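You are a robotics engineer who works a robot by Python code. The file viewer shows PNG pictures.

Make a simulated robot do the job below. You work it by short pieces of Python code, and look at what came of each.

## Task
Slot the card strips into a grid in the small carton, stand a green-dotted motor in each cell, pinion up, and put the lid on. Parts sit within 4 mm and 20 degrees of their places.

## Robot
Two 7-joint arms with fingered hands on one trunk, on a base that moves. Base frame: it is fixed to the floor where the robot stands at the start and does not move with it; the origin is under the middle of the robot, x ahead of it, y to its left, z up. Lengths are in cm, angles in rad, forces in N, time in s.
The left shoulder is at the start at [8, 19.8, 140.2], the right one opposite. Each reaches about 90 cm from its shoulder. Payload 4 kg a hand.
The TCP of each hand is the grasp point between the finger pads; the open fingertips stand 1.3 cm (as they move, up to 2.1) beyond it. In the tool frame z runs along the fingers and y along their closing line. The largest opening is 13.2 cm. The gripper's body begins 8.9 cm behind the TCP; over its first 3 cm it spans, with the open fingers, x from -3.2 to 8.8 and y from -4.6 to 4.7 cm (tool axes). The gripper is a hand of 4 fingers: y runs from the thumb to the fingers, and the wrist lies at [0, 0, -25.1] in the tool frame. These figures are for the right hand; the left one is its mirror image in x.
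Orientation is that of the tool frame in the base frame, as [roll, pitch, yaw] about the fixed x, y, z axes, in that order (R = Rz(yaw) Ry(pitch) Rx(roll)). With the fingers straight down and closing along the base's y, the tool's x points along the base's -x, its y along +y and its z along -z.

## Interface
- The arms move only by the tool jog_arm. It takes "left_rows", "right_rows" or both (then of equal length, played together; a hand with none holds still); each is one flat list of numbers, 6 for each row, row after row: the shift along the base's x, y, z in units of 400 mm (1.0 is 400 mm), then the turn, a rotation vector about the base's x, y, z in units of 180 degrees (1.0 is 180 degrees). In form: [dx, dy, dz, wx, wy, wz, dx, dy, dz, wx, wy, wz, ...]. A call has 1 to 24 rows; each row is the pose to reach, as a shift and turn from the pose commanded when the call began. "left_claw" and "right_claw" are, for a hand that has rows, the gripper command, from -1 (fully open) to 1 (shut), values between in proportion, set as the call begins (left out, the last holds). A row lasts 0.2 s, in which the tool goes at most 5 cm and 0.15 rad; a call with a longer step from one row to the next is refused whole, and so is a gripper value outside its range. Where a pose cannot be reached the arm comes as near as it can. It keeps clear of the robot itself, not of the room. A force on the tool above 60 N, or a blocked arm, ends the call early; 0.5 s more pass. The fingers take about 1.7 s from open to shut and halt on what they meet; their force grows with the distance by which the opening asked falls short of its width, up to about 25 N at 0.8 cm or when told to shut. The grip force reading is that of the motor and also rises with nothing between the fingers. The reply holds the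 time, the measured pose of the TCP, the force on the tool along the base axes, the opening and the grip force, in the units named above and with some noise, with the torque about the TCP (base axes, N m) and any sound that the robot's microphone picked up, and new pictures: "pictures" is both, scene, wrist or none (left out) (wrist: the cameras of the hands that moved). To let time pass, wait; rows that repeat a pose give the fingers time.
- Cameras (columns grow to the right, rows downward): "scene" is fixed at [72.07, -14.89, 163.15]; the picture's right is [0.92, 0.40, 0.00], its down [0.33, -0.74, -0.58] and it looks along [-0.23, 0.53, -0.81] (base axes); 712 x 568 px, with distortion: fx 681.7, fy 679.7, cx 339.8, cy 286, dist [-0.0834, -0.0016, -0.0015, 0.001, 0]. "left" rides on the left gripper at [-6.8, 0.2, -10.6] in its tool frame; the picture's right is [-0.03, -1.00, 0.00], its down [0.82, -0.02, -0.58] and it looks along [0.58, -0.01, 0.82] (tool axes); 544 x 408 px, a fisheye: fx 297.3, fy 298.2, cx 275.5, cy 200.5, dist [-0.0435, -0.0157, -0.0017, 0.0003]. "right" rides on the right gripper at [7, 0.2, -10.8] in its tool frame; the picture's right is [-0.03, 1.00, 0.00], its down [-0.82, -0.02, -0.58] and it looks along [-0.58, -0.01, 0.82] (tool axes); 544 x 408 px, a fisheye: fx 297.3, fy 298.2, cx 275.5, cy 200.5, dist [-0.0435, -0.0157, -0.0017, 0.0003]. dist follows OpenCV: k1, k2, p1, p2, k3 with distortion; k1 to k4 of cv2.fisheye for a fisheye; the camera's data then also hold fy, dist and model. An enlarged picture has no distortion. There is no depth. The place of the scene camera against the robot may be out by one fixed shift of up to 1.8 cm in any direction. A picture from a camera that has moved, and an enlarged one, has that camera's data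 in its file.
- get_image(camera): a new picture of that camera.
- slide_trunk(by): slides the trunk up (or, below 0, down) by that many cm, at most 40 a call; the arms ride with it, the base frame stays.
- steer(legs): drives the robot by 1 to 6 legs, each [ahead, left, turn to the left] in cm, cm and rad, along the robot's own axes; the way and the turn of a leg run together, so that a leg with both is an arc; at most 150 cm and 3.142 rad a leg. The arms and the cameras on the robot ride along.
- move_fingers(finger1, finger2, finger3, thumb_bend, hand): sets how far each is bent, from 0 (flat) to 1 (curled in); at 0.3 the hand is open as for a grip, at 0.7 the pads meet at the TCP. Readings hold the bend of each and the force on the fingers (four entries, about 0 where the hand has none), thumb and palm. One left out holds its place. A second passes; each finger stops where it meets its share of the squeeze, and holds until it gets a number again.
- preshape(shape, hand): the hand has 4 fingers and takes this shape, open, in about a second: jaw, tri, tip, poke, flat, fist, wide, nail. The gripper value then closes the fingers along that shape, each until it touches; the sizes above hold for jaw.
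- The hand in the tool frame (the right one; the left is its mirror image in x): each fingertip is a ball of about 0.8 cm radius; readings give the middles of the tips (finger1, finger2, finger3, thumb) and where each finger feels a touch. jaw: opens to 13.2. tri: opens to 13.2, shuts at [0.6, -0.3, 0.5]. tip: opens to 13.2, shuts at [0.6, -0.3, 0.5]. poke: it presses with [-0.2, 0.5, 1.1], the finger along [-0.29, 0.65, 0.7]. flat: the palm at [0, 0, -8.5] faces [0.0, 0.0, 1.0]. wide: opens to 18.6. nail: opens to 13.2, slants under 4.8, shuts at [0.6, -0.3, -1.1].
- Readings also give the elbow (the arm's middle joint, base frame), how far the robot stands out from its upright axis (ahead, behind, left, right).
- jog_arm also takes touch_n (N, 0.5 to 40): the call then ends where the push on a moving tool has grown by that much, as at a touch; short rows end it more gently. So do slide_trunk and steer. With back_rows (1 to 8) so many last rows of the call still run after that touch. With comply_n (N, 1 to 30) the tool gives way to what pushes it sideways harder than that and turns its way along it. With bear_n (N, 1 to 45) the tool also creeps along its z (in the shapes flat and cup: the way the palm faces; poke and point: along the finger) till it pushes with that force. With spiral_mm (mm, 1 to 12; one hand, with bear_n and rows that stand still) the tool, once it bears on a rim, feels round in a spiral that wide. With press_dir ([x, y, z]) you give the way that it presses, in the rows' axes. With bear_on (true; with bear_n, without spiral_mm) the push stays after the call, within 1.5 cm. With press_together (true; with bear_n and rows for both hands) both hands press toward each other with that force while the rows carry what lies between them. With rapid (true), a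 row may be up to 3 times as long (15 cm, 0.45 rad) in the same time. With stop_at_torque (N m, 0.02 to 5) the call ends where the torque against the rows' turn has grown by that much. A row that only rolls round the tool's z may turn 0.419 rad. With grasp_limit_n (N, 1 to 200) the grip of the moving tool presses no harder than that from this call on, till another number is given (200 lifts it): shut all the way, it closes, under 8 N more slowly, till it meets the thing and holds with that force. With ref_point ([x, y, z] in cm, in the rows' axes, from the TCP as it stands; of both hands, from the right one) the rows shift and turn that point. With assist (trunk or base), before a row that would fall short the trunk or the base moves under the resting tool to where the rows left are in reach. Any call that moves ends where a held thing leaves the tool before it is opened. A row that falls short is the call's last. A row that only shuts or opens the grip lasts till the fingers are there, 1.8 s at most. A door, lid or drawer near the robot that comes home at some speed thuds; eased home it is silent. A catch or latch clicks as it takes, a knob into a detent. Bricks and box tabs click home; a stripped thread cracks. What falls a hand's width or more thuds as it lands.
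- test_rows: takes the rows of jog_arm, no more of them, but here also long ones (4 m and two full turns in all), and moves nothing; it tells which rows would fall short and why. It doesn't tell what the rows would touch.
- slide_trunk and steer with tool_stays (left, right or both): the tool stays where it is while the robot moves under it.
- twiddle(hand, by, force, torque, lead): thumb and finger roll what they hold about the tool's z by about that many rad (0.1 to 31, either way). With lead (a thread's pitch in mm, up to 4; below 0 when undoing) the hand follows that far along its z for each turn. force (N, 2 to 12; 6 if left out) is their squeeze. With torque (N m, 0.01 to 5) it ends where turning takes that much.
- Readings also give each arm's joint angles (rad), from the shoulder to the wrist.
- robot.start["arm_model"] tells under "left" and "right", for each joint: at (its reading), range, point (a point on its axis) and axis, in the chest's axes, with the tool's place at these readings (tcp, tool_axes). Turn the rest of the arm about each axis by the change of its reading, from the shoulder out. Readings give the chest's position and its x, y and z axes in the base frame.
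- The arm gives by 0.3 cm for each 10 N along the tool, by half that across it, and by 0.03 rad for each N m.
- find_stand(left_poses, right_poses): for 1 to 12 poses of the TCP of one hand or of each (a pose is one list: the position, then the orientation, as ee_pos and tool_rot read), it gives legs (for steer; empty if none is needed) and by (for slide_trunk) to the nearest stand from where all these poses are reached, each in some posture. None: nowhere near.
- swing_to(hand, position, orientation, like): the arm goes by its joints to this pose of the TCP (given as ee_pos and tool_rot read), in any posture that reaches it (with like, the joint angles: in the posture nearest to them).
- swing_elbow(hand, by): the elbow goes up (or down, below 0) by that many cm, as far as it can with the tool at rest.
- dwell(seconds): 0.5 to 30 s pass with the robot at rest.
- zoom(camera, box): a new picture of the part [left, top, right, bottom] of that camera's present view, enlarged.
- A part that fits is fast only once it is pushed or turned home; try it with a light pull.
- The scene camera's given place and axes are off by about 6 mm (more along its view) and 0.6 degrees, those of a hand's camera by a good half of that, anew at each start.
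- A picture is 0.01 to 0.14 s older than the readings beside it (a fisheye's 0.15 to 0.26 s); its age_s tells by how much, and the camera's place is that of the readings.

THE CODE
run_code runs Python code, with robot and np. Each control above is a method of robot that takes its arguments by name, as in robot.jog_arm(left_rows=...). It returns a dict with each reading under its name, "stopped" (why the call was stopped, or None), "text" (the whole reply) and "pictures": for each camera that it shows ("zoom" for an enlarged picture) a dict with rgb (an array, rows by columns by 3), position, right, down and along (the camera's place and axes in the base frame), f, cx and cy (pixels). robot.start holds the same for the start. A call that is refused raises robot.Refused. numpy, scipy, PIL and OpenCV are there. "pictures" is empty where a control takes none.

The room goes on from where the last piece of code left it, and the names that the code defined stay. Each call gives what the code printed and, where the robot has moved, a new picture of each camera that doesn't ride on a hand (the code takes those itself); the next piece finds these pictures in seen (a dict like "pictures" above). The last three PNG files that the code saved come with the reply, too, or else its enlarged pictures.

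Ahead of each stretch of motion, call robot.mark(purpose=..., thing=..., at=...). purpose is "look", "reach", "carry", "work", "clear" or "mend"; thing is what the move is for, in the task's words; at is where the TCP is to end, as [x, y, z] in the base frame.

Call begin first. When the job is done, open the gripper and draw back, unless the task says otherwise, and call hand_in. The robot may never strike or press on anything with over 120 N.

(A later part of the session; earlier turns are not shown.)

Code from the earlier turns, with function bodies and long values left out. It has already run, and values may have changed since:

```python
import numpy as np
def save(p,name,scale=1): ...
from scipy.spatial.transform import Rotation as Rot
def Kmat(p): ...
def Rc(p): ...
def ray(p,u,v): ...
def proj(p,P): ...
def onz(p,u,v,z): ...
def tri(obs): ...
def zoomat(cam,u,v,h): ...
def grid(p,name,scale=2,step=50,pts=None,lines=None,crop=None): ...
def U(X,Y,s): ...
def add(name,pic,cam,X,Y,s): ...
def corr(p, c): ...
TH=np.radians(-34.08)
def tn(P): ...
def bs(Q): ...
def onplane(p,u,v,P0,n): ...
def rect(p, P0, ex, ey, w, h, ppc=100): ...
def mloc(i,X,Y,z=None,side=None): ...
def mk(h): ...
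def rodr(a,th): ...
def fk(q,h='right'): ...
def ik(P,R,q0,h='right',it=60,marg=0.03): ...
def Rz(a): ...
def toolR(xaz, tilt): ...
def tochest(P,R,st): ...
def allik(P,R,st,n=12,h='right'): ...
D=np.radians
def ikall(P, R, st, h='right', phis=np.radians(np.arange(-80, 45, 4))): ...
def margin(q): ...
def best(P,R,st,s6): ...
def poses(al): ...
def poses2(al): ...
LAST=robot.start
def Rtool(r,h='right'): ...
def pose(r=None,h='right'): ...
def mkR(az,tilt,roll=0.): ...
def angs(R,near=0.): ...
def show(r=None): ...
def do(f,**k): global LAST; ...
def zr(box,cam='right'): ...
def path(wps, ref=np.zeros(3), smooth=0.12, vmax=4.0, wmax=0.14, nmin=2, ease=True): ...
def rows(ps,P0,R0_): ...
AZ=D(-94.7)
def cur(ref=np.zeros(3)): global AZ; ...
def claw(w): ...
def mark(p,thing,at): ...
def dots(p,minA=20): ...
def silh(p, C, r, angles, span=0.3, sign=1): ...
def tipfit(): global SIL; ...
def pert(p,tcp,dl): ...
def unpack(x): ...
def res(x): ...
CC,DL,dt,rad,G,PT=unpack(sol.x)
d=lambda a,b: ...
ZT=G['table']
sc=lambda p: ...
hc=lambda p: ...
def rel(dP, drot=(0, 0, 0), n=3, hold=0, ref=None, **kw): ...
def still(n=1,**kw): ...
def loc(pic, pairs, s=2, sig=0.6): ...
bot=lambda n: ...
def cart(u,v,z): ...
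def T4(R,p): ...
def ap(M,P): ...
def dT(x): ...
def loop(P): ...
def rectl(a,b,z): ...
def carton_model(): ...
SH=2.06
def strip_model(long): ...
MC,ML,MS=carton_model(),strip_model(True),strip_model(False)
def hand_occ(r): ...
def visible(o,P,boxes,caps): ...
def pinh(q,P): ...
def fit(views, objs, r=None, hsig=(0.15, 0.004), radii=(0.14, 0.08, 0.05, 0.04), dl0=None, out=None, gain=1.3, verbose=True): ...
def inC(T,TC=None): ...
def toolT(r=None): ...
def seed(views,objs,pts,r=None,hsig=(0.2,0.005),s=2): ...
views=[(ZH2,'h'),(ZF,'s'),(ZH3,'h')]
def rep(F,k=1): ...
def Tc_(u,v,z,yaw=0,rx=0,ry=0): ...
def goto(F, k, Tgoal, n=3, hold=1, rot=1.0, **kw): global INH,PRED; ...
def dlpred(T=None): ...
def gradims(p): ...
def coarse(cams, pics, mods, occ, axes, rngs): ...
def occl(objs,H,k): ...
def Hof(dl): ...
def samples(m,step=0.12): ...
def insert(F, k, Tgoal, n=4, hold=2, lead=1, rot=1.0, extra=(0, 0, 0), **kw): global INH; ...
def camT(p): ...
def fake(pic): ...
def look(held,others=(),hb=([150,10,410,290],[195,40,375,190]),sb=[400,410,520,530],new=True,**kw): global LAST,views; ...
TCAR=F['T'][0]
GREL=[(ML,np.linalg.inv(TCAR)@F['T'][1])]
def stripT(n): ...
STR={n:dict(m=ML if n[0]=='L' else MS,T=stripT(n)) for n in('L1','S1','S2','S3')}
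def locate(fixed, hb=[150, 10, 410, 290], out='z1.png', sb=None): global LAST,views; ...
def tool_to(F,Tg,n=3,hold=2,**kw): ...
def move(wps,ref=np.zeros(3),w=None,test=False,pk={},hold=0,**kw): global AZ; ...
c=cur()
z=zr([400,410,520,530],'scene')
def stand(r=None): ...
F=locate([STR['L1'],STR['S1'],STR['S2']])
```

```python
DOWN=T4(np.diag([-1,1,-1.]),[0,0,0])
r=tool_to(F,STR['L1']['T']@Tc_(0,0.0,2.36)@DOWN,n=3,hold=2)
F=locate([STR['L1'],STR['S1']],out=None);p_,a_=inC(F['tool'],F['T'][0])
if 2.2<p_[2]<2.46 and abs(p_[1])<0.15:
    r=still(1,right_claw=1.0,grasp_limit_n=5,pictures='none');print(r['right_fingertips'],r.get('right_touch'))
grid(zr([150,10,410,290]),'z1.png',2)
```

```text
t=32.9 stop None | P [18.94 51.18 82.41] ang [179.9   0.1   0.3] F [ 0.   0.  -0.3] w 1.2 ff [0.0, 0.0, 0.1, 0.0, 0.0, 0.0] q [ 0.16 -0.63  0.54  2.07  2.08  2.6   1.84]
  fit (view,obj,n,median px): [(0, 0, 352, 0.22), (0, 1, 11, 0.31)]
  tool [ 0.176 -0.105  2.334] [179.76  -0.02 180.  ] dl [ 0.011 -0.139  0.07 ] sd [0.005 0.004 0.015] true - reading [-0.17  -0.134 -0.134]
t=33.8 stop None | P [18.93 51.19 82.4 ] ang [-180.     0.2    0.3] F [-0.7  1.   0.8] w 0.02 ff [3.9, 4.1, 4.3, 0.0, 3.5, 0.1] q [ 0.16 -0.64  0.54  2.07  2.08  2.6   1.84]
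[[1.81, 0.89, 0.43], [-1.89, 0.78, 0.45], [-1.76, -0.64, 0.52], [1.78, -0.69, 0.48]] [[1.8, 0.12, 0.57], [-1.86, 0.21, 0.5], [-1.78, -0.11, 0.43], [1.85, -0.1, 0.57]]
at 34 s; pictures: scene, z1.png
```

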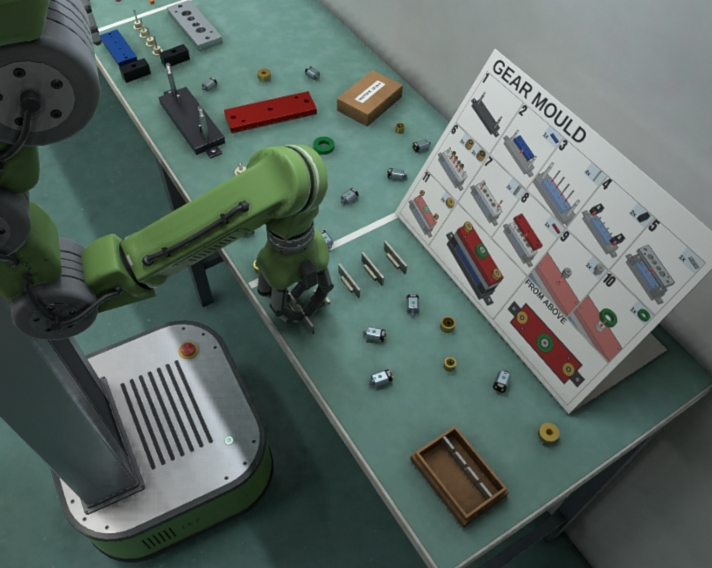

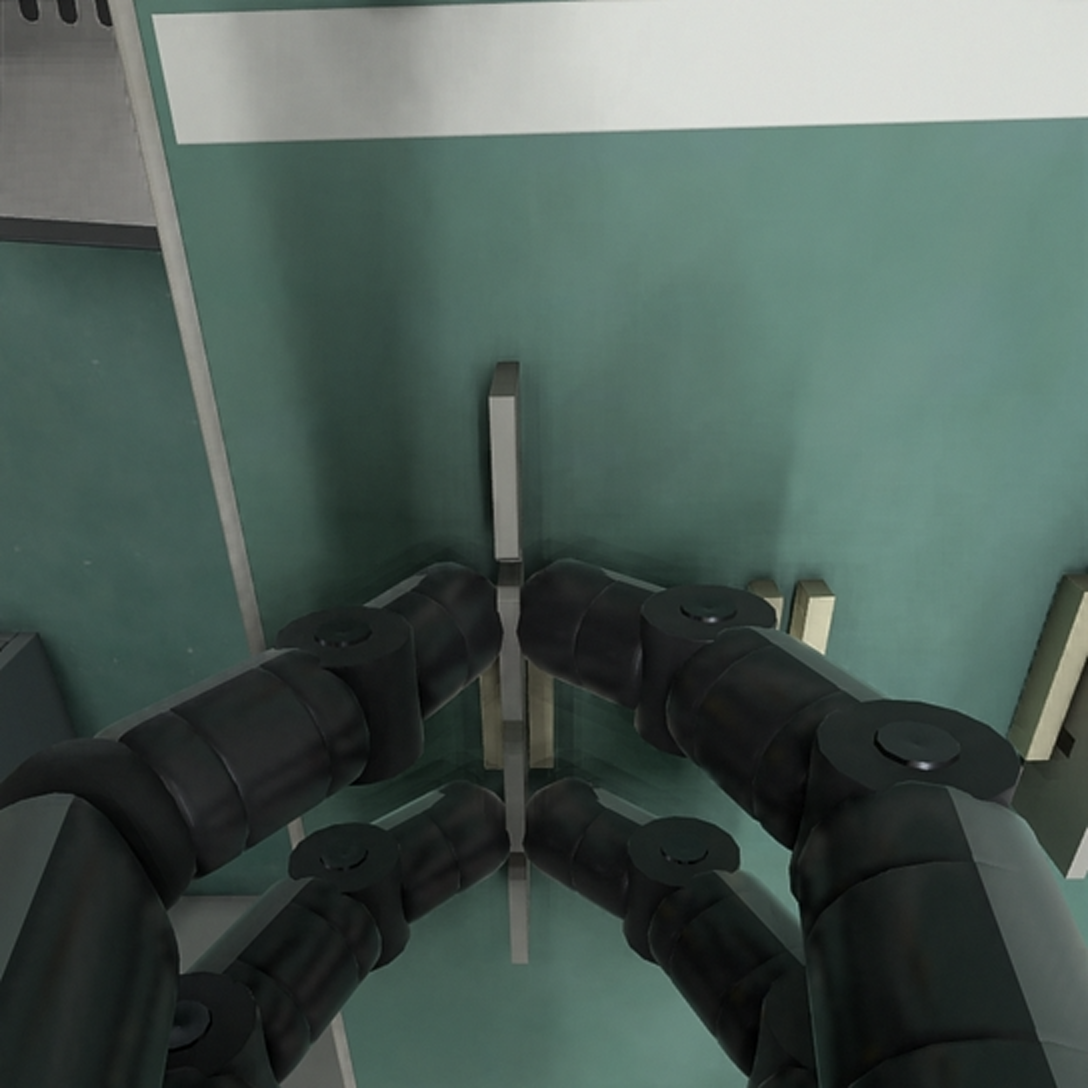

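```python
def cart(u,v,z): return tn(ap(TCAR,[u,v,z]))
def cyaw(): return np.arctan2(TCAR[1,0],TCAR[0,0])-TH
def okrows(wps,ref=np.zeros(3),pk={}):
    c=cur(ref);ps=path([c]+[list(x)+[0]*(6-len(x)) for x in wps],ref,**pk);P0,R0_=pose()
    t=robot.test_rows(right_rows=rows(ps if len(ps)<=24 else [ps[int(i)] for i in np.linspace(0,len(ps)-1,24)],P0,R0_))['text']
    ok=t.startswith('every row');
    if not ok: print(len(ps),t)
    return ok
def go(wps,ref=np.zeros(3),pk={},**kw):
    assert okrows(wps,ref,pk),'rows fall short'
    r=move(wps,ref,pk=pk,**kw);assert not r['stopped'];return r
OFF=np.array([0.2,0.25,0.1])
INH=np.linalg.inv(F['tool'])@STR['L1']['T'];INH=T4(INH[:3,:3],INH[:3,3]*[1,0,1]+[0,0.05,-0.1])
c=cur();tg=cart(0.18,-1.05,5.3)+OFF;mark('carry','long card strip',tg)
r=go([[c[0],c[1],85.0,c[3],0],[c[0]+2,c[1]+3,87,c[3],0],[32,59,87,D(-179),0],[tg[0]-3,tg[1]+0.5,86.8,D(-180)+cyaw(),0],[*tg,D(-180)+cyaw(),0]],pk=dict(smooth=0.04,vmax=3.3),hold=3)
def grid_objs(sig=None): return [dict(m=m,T=TCAR@T,sig=np.zeros(6) if sig is None else sig) for m,T in GREL]
F=look(ML,grid_objs([.03,.05,.02,.02,.002,.01]),hr=0.25,hs=[.05,.05,.05,.02,.005,.02])
```

```text
t=37.8 stop None | P [51.7  54.77 85.34] ang [-178.2    0.1    0.1] F [-0.4  0.1 -0.4] w 0.03 ff [4.0, 4.5, 4.5, 0.0, 4.0, 0.0] q [0.92 0.07 0.68 1.19 2.14 2.52 1.11]
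  fit (view,obj,n,median px): [(0, 0, 486, 0.2), (0, 1, 255, 0.23), (0, 2, 156, 0.2), (1, 0, 595, 0.31), (1, 1, 81, 0.43), (1, 2, 80, 0.38), (2, 0, 465, 0.27), (2, 1, 177, 0.12), (2, 2, 140, 0.18)]
carton [-0.004  0.023  0.   ] [0.   0.   0.05] | tool [ 0.068 -0.98   5.241] [-179.66   -0.12  179.84] | dl [-0.14  -0.233  0.096]
 obj 1 [-0.095 -1.007  3.036] [-1.49  0.15  0.28]
 obj 2 [-0.029  1.065  0.36 ] [ 0.08  0.   -0.46]
 in hand [ 0.159 -0.015  2.205] [178.84  -0.03 179.57]
  true - reading [-0.304 -0.102 -0.157]
at 38 s; pictures: scene, z1.png, z2.png
```

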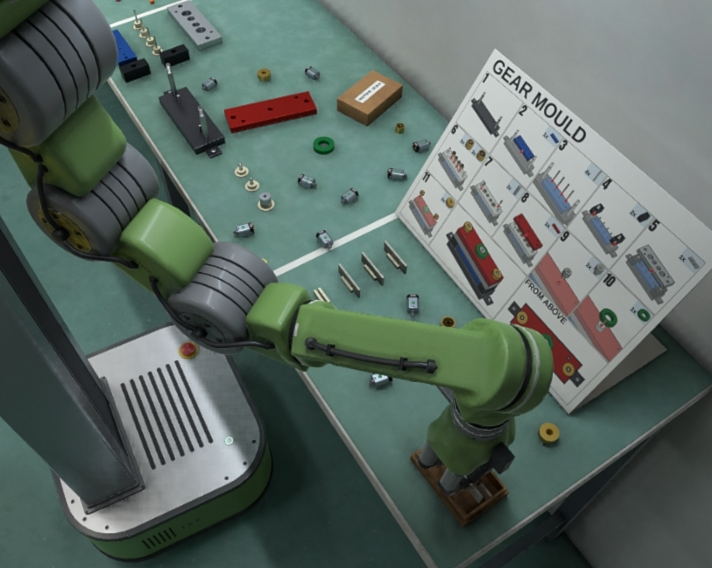

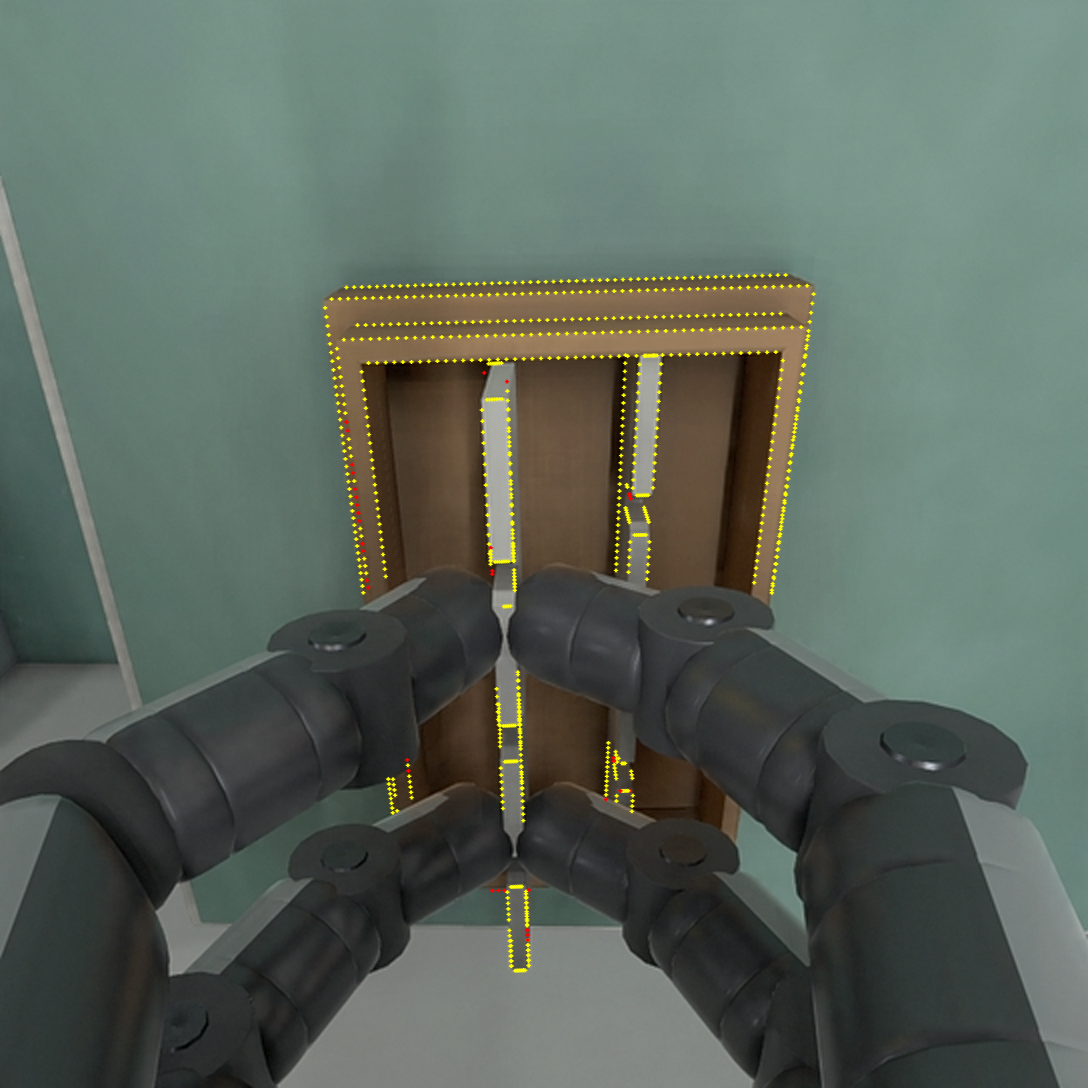

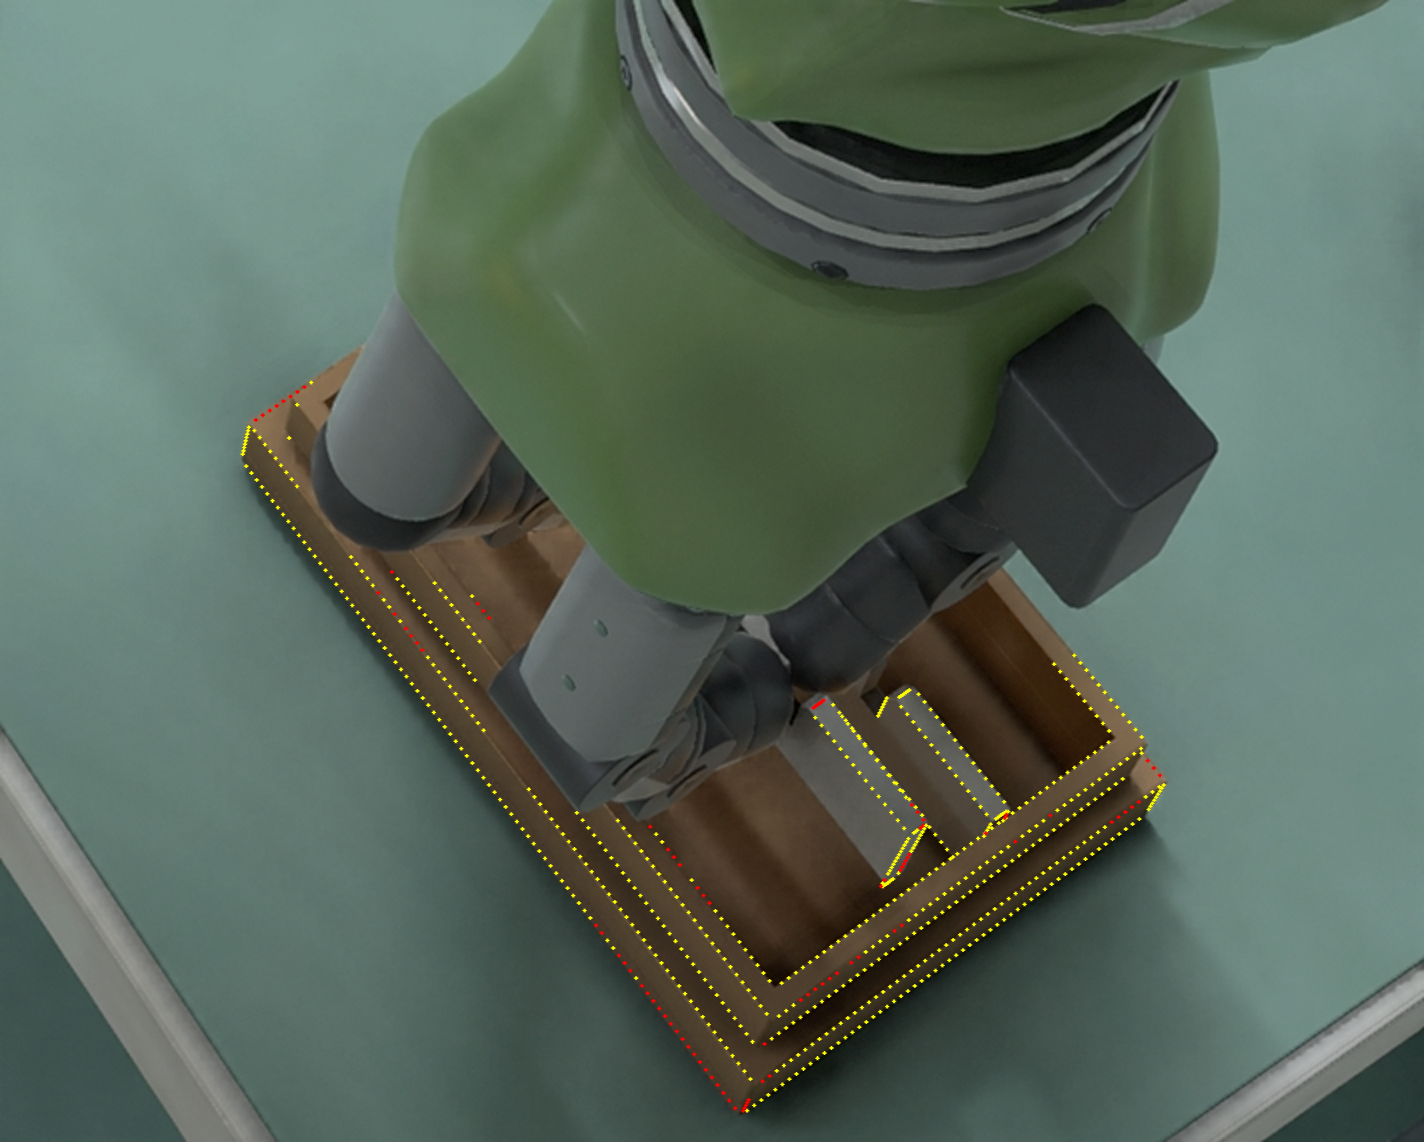

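```python
TCAR=F['T'][0];GREL=[(ML,np.linalg.inv(TCAR)@F['T'][2])]
INH0=np.linalg.inv(F['tool'])@F['T'][1]
for rr in(2,4):
    INH=INH0@Tc_(0,0,SH)@Tc_(0,0,0,rx=rr)@Tc_(0,0,-SH)
    F=look(ML,grid_objs(),hr=0,new=False,hs=[.05,.05,.05,.02,.005,.02],out=(None,'z2.png','z1.png'),radii=(0.04,0.04,0.03))
```

```text
fit (view,obj,n,median px): [(0, 0, 486, 0.23), (0, 1, 237, 0.18), (0, 2, 155, 0.18), (1, 0, 599, 0.33), (1, 1, 100, 0.27), (1, 2, 80, 0.39), (2, 0, 465, 0.23), (2, 1, 168, 0.15), (2, 2, 146, 0.2)]
carton [-0.    -0.006  0.   ] [0.   0.   0.03] | tool [ 0.061 -0.984  5.281] [-179.78   -0.1   179.83] | dl [-0.147 -0.244  0.136]
 obj 1 [-0.099 -0.891  3.062] [1.87 0.15 0.26]
 obj 2 [-0.028  1.071  0.36 ] [ 0.08  0.   -0.49]
 in hand [0.157 0.101 2.219] [-177.91   -0.06  179.57]
  true - reading [-0.311 -0.112 -0.117]
  fit (view,obj,n,median px): [(0, 0, 487, 0.24), (0, 1, 237, 0.17), (0, 2, 154, 0.18), (1, 0, 600, 0.34), (1, 1, 100, 0.28), (1, 2, 80, 0.39), (2, 0, 464, 0.23), (2, 1, 168, 0.15), (2, 2, 146, 0.19)]
carton [-0.    -0.006  0.   ] [0.   0.   0.03] | tool [ 0.061 -0.984  5.281] [-179.79   -0.1   179.83] | dl [-0.147 -0.244  0.136]
 obj 1 [-0.099 -0.891  3.063] [1.89 0.15 0.26]
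 obj 2 [-0.028  1.071  0.36 ] [ 0.08  0.   -0.49]
 in hand [0.157 0.101 2.218] [-177.9    -0.05  179.57]
  true - reading [-0.311 -0.112 -0.117]
at 38 s; pictures: z2.png, z1.png
```

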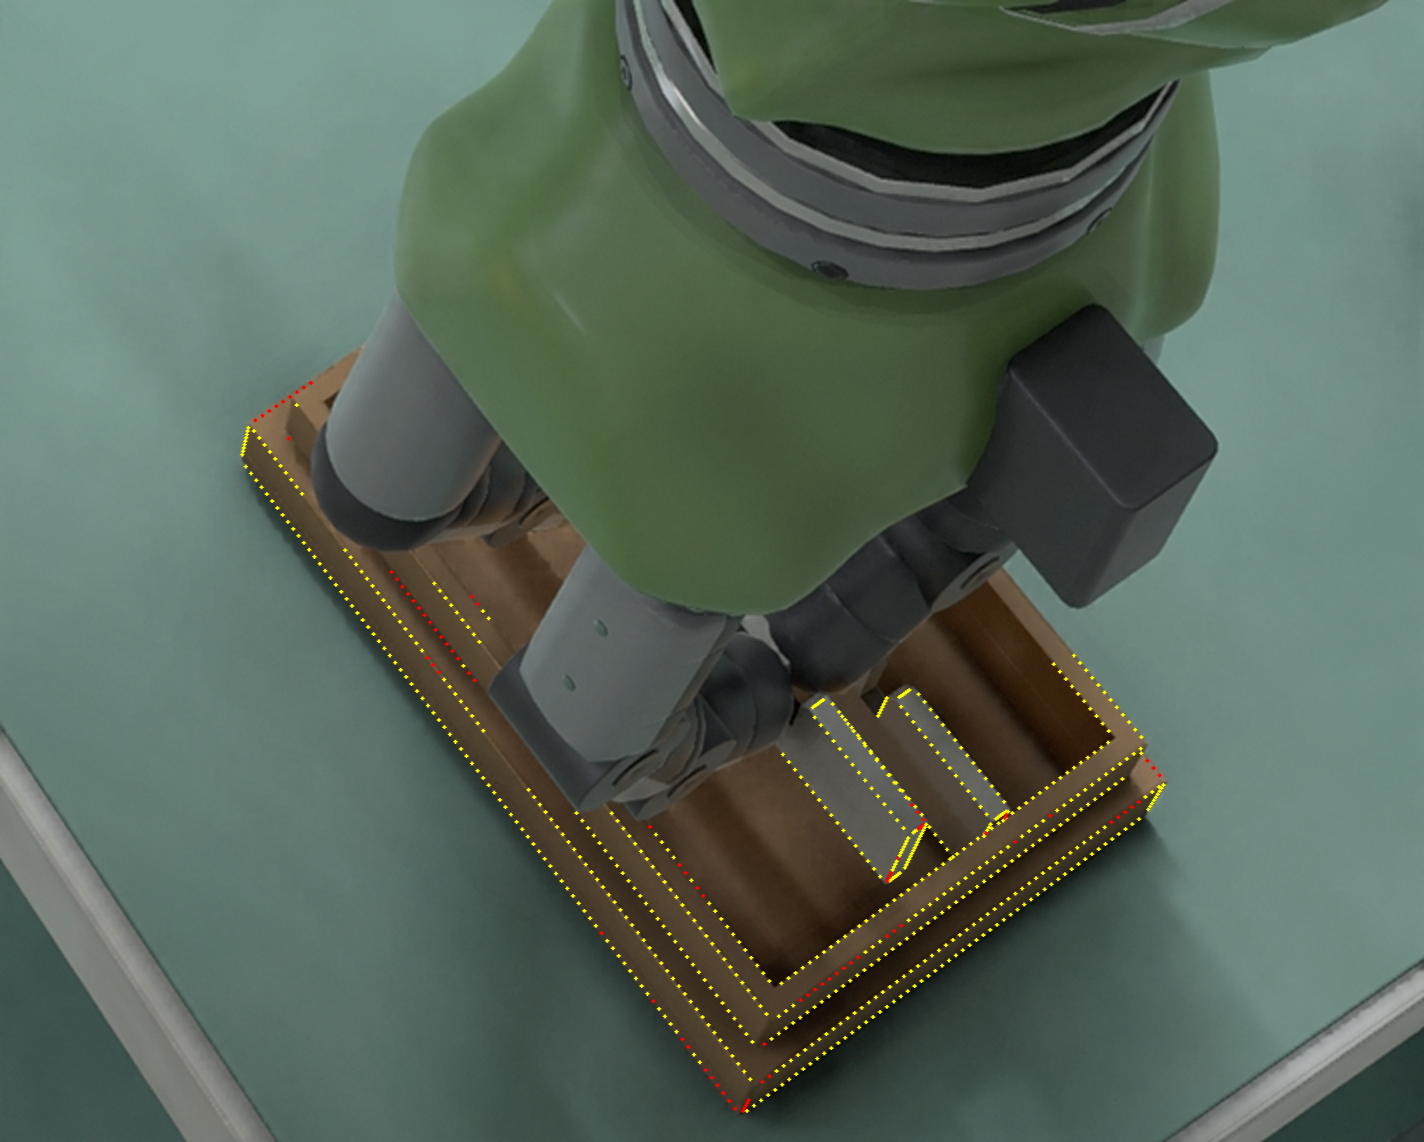

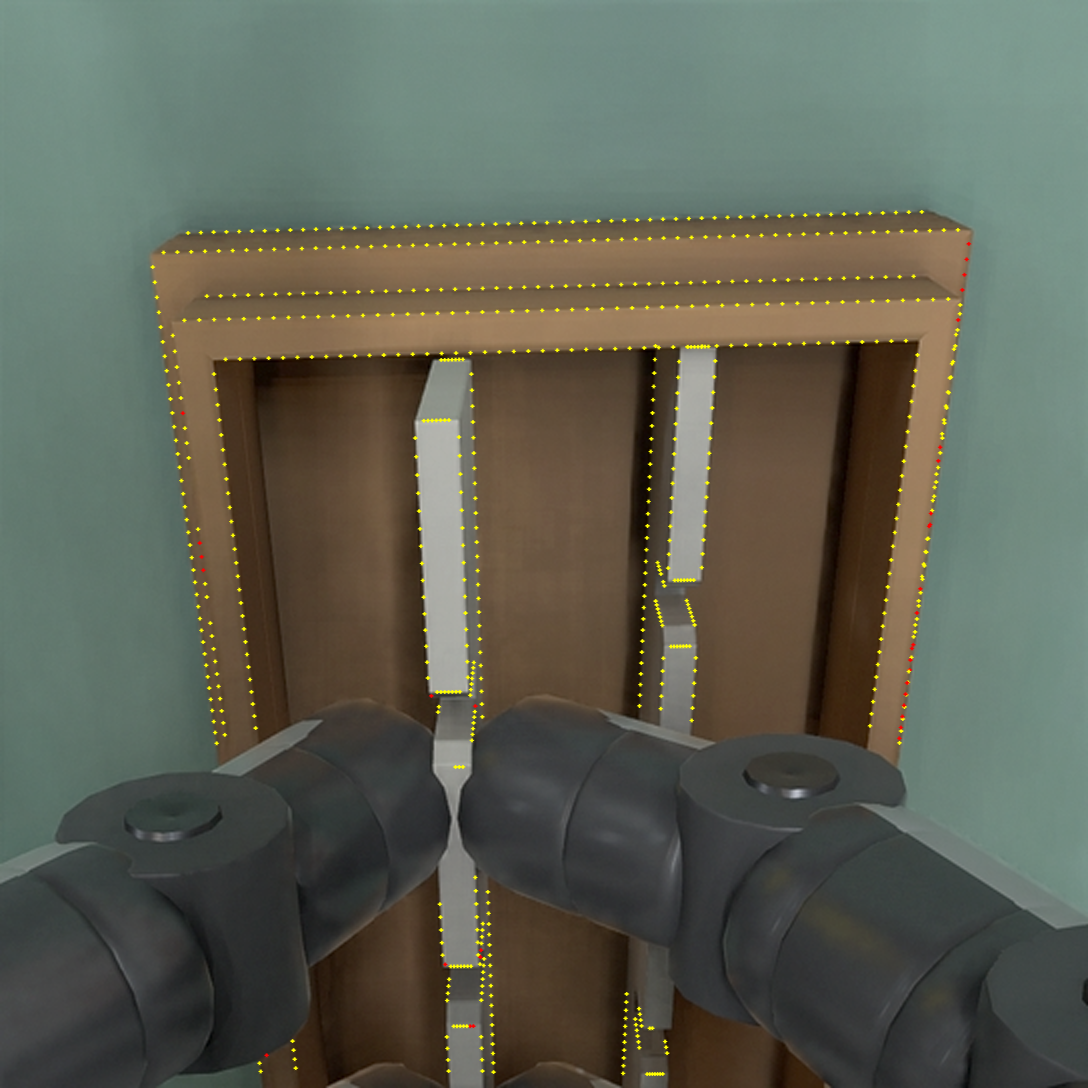

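```python
TCAR=F['T'][0]
r=goto(F,1,Tc_(0,-0.98,2.72,yaw=-0.2,rx=0.3),n=2,hold=3)
F=look(ML,grid_objs(),hr=0.05,hs=[.05,.05,.05,.02,.005,.02],out=('z1.png',))
```

```text
t=38.9 stop None | P [51.74 54.84 85.29] ang [-178.7    0.1    1.5] F [-0.1  0.   0.6] w 0.03 ff [3.9, 4.4, 4.5, 0.1, 4.0, 0.1] q [0.91 0.08 0.67 1.18 2.12 2.52 1.12]
  fit (view,obj,n,median px): [(0, 0, 486, 0.2), (0, 1, 236, 0.21), (0, 2, 146, 0.22), (1, 0, 594, 0.32), (1, 1, 99, 0.33), (1, 2, 78, 0.28), (2, 0, 465, 0.26), (2, 1, 169, 0.17), (2, 2, 133, 0.19)]
carton [-0.     0.004  0.   ] [ 0.    0.   -0.02] | tool [ 0.149 -1.03   4.961] [-178.39   -0.12  179.38] | dl [-0.196 -0.163  0.039]
 obj 1 [-0.018 -0.988  2.759] [0.26 0.14 0.05]
 obj 2 [-0.029  1.06   0.36 ] [ 0.08  0.   -0.45]
 in hand [0.162 0.102 2.201] [-178.13   -0.01  179.33]
  true - reading [-0.258 -0.223 -0.387]
at 39 s; pictures: scene, z1.png
```

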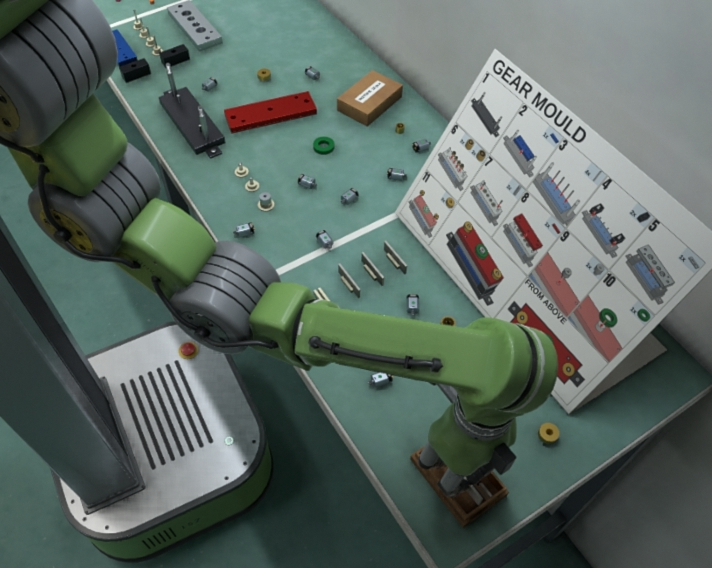

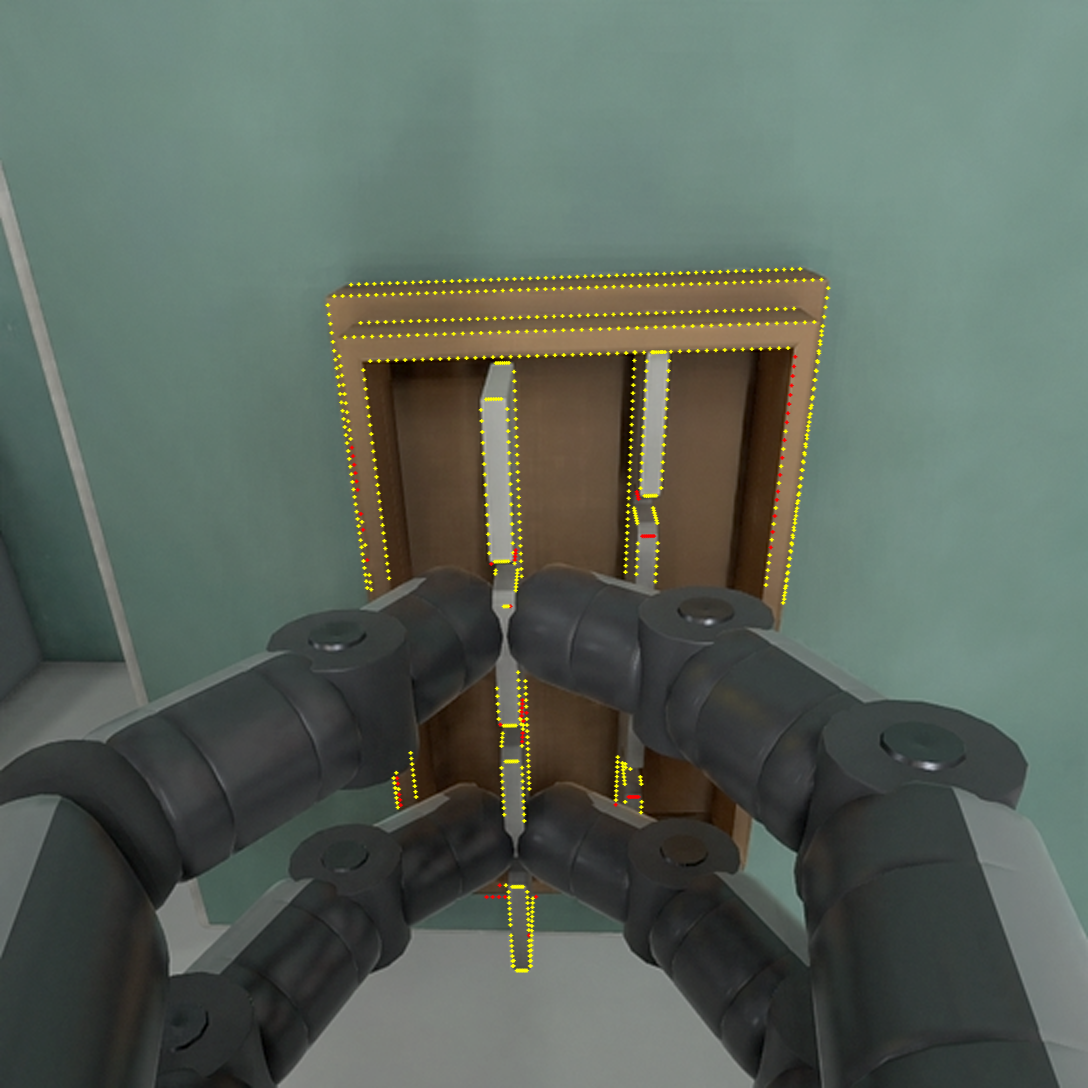

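```python
TCAR=F['T'][0]
r=insert(F,1,Tc_(0,-0.98,1.38),n=4,hold=3,lead=0,rot=0,touch_n=2.5)
F=look(ML,grid_objs([.03,.05,.0,.02,.0,.01]),hr=0.05,hs=[.05,.05,.05,.02,.005,.02],out=('z1.png',))
```

```text
t=40.5 stop None | P [51.63 54.79 83.56] ang [-178.7    0.     1.5] F [-0.2  0.8 -0.3] w 0.03 ff [3.9, 4.4, 4.5, 0.0, 4.0, 0.0] q [0.91 0.09 0.61 1.19 2.16 2.46 1.17]
  fit (view,obj,n,median px): [(0, 0, 465, 0.16), (0, 1, 225, 0.23), (0, 2, 124, 0.2), (1, 0, 400, 0.32), (1, 1, 70, 0.4), (1, 2, 59, 0.3), (2, 0, 411, 0.24), (2, 1, 157, 0.19), (2, 2, 105, 0.14)]
carton [-0.032 -0.011  0.   ] [ 0.    0.   -0.18] | tool [ 0.101 -1.021  3.536] [-178.53   -0.01  179.51] | dl [-0.068 -0.255  0.055]
 obj 1 [-0.061 -0.981  1.318] [0.25 0.15 0.14]
 obj 2 [-0.023  1.078  0.36 ] [ 0.31  0.   -0.5 ]
 in hand [0.162 0.095 2.217] [-178.28   -0.13  179.37]
  true - reading [-0.23  -0.178 -0.082]
at 41 s; pictures: scene, z1.png
```

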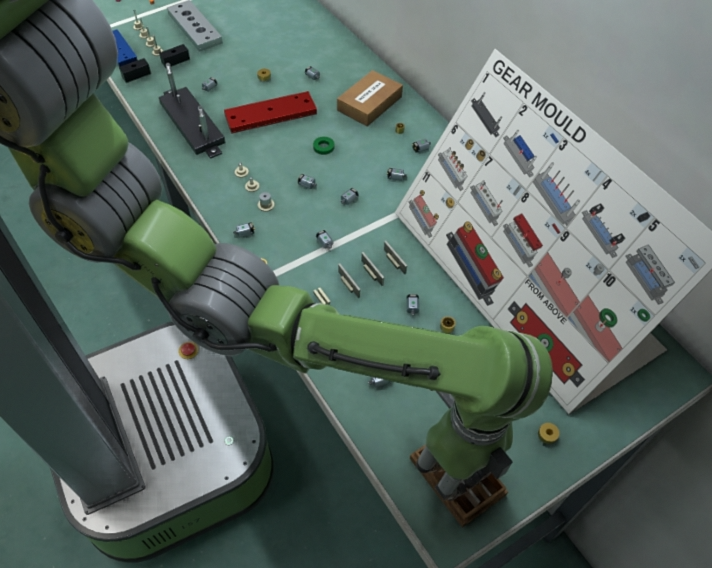

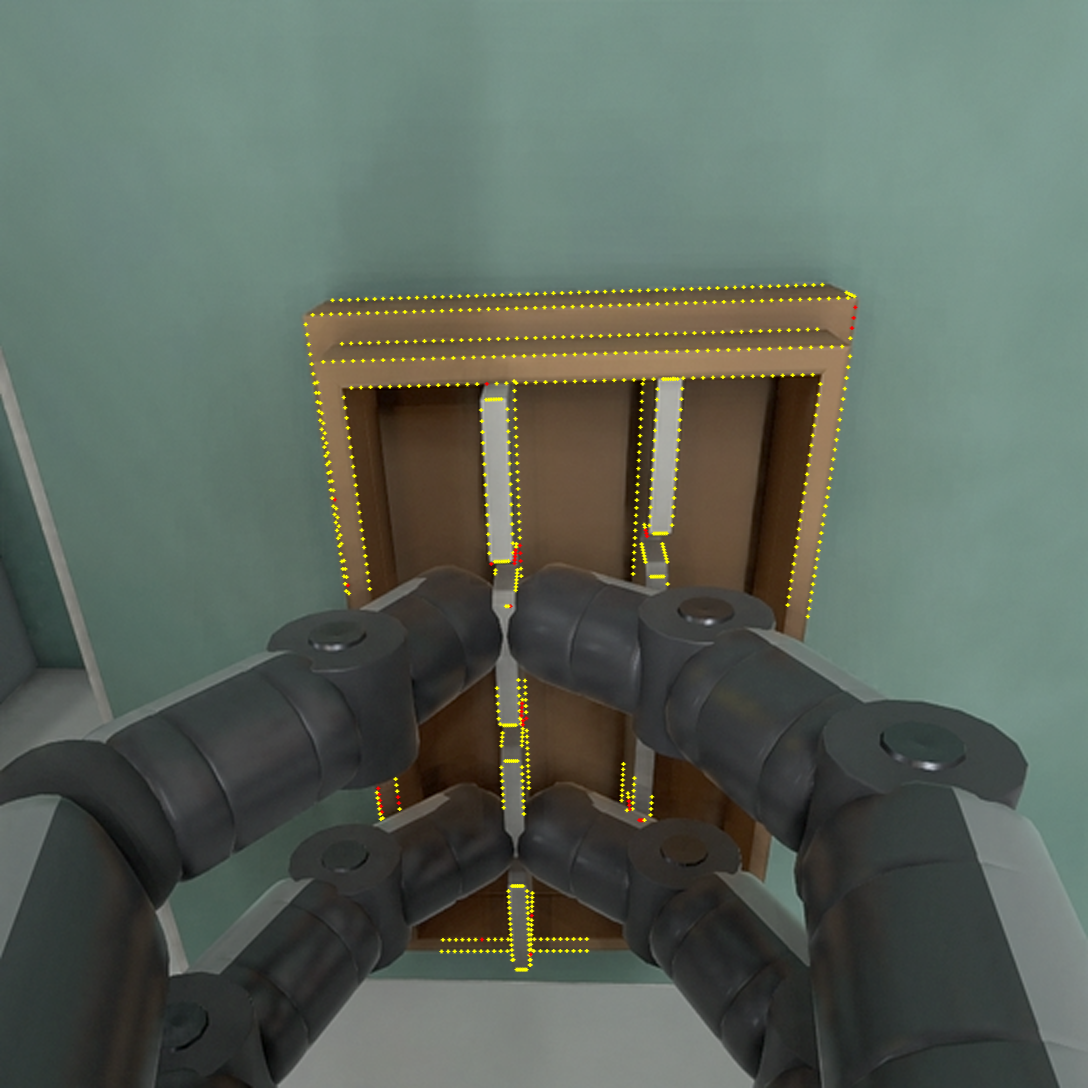

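```python
TCAR=F['T'][0];GREL=[(ML,np.linalg.inv(TCAR)@F['T'][2])]
mark('clear','long card strip',cart(0.15,-1.0,3.55))
r=rel([0.055,0,0],n=1,hold=2,right_claw=1.0,grasp_limit_n=1.5,pictures='none')
F=look(ML,grid_objs(),hr=0.05,hs=[.05,.05,.05,.02,.005,.02],out=None)
p_,a_=inC(F['T'][1],F['T'][0])
if abs(p_[1]+0.98)<0.07 and abs(a_[0])<2:
    r=still(3,right_claw=claw(0.56),pictures='none');print(r['right_fingertips'])
    GREL.append((ML,Tc_(0,p_[1],0.36)))
    F=look(None,grid_objs([.05,.1,.03,.05,.003,.02]),radii=(0.12,0.06,0.04,0.04))
```

```text
t=41.5 stop None | P [51.81 54.82 83.64] ang [-178.7    0.     1.5] F [ 0.3 -0.1  0.7] w 0.03 ff [1.3, 1.9, 1.9, 0.0, 1.3, 0.0] q [0.91 0.09 0.61 1.19 2.16 2.46 1.17]
  fit (view,obj,n,median px): [(0, 0, 471, 0.17), (0, 1, 257, 0.14), (0, 2, 126, 0.22), (1, 0, 386, 0.36), (1, 1, 66, 0.87), (1, 2, 57, 0.31), (2, 0, 416, 0.22), (2, 1, 186, 0.24), (2, 2, 110, 0.14)]
carton [-0.001 -0.001  0.   ] [ 0.    0.   -0.03] | tool [ 0.188 -1.082  3.561] [-178.61   -0.01  179.52] | dl [-0.142 -0.212  0.084]
 obj 1 [-0.015 -1.076  1.358] [-2.42  0.71  0.29]
 obj 2 [-0.022  1.08   0.36 ] [ 0.31  0.   -0.47]
 in hand [0.203 0.058 2.202] [178.97  -0.69 179.21]
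  true - reading [-0.329 -0.266 -0.138]
at 42 s; pictures: scene, 145_zoom.png, 146_zoom.png, 147_zoom.png
```

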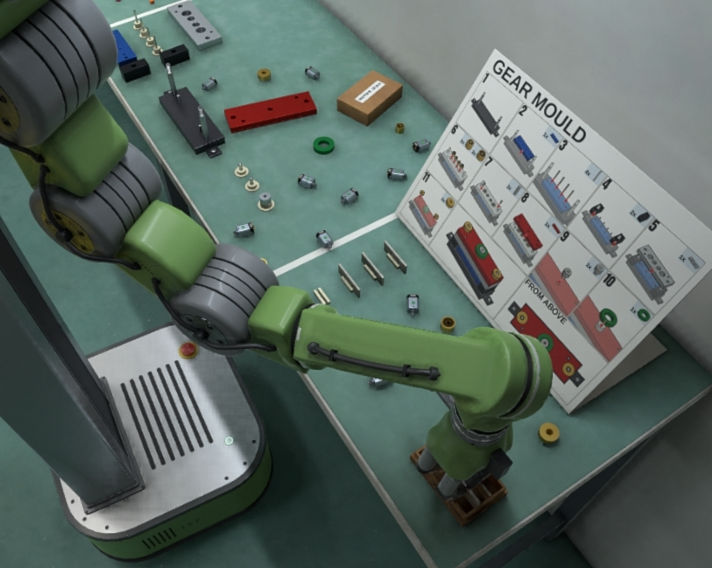

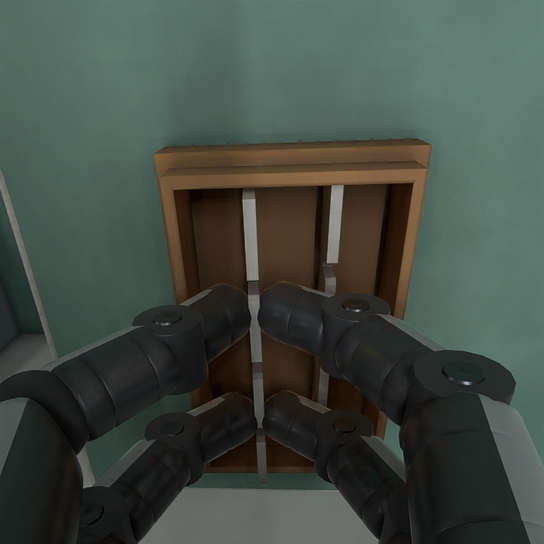

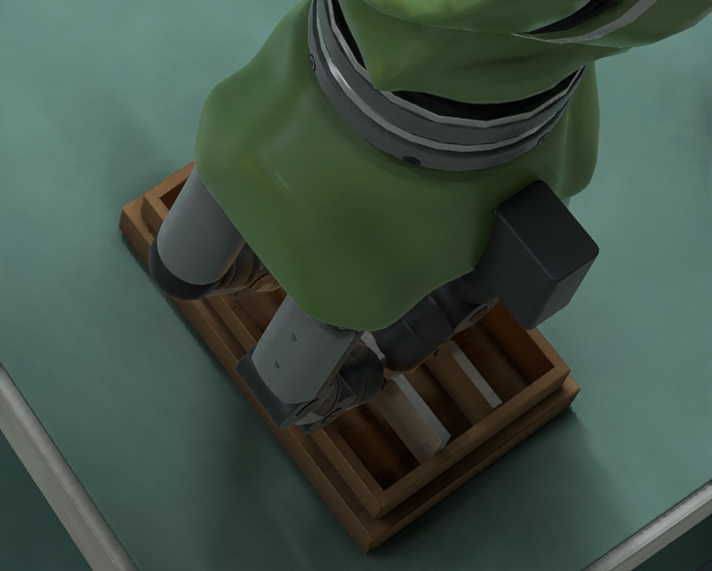

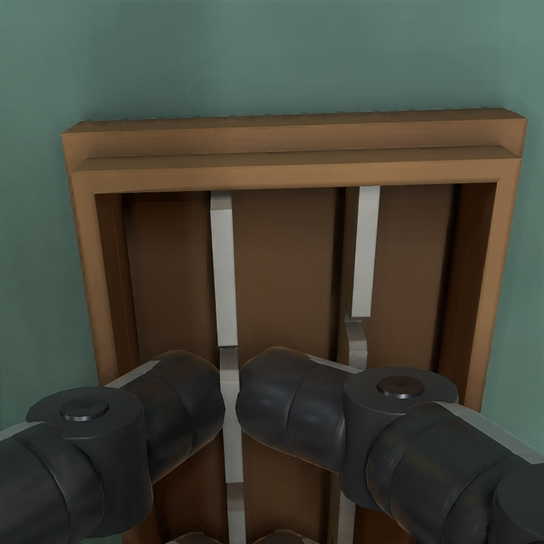

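```python
INH0=np.linalg.inv(F['tool'])@F['T'][1]
for rr in(2,0):
    INH=INH0@Tc_(0,0,SH)@Tc_(0,0,0,rx=rr)@Tc_(0,0,-SH)
    F=look(ML,grid_objs(),hr=0,new=False,hs=[.05,.05,.05,.02,.01,.02],out=(None,'z2.png','z1.png'),radii=(0.04,0.04,0.03))
print(LAST['right_fingertips'])
```

```text
fit (view,obj,n,median px): [(0, 0, 470, 0.18), (0, 1, 248, 0.15), (0, 2, 125, 0.2), (1, 0, 388, 0.33), (1, 1, 52, 0.29), (1, 2, 57, 0.31), (2, 0, 412, 0.23), (2, 1, 173, 0.2), (2, 2, 110, 0.14)]
carton [ 0.    -0.001  0.   ] [ 0.    0.   -0.01] | tool [ 0.189 -1.08   3.559] [-178.58   -0.02  179.52] | dl [-0.139 -0.209  0.083]
 obj 1 [ 0.017 -1.076  1.318] [-2.44  0.43  0.33]
 obj 2 [-0.023  1.079  0.36 ] [ 0.31  0.   -0.49]
 in hand [0.171 0.058 2.24 ] [178.97  -0.39 179.18]
  true - reading [-0.326 -0.264 -0.139]
  fit (view,obj,n,median px): [(0, 0, 471, 0.17), (0, 1, 258, 0.14), (0, 2, 125, 0.21), (1, 0, 386, 0.35), (1, 1, 67, 0.44), (1, 2, 57, 0.31), (2, 0, 412, 0.22), (2, 1, 184, 0.23), (2, 2, 109, 0.15)]
carton [-0.001 -0.001  0.   ] [ 0.    0.   -0.02] | tool [ 0.188 -1.082  3.561] [-178.61   -0.01  179.52] | dl [-0.141 -0.211  0.085]
 obj 1 [-0.057 -1.075  1.392] [-2.46  1.32  0.27]
 obj 2 [-0.022  1.079  0.36 ] [ 0.31  0.   -0.48]
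 in hand [0.245 0.057 2.168] [178.93  -1.3  179.22]
  true - reading [-0.328 -0.266 -0.137]
[[1.82, 0.93, 0.62], [-1.79, 0.83, 0.5], [-1.76, -0.64, 0.52], [1.81, -0.78, 0.49]]
at 42 s; pictures: z2.png, z1.png
```

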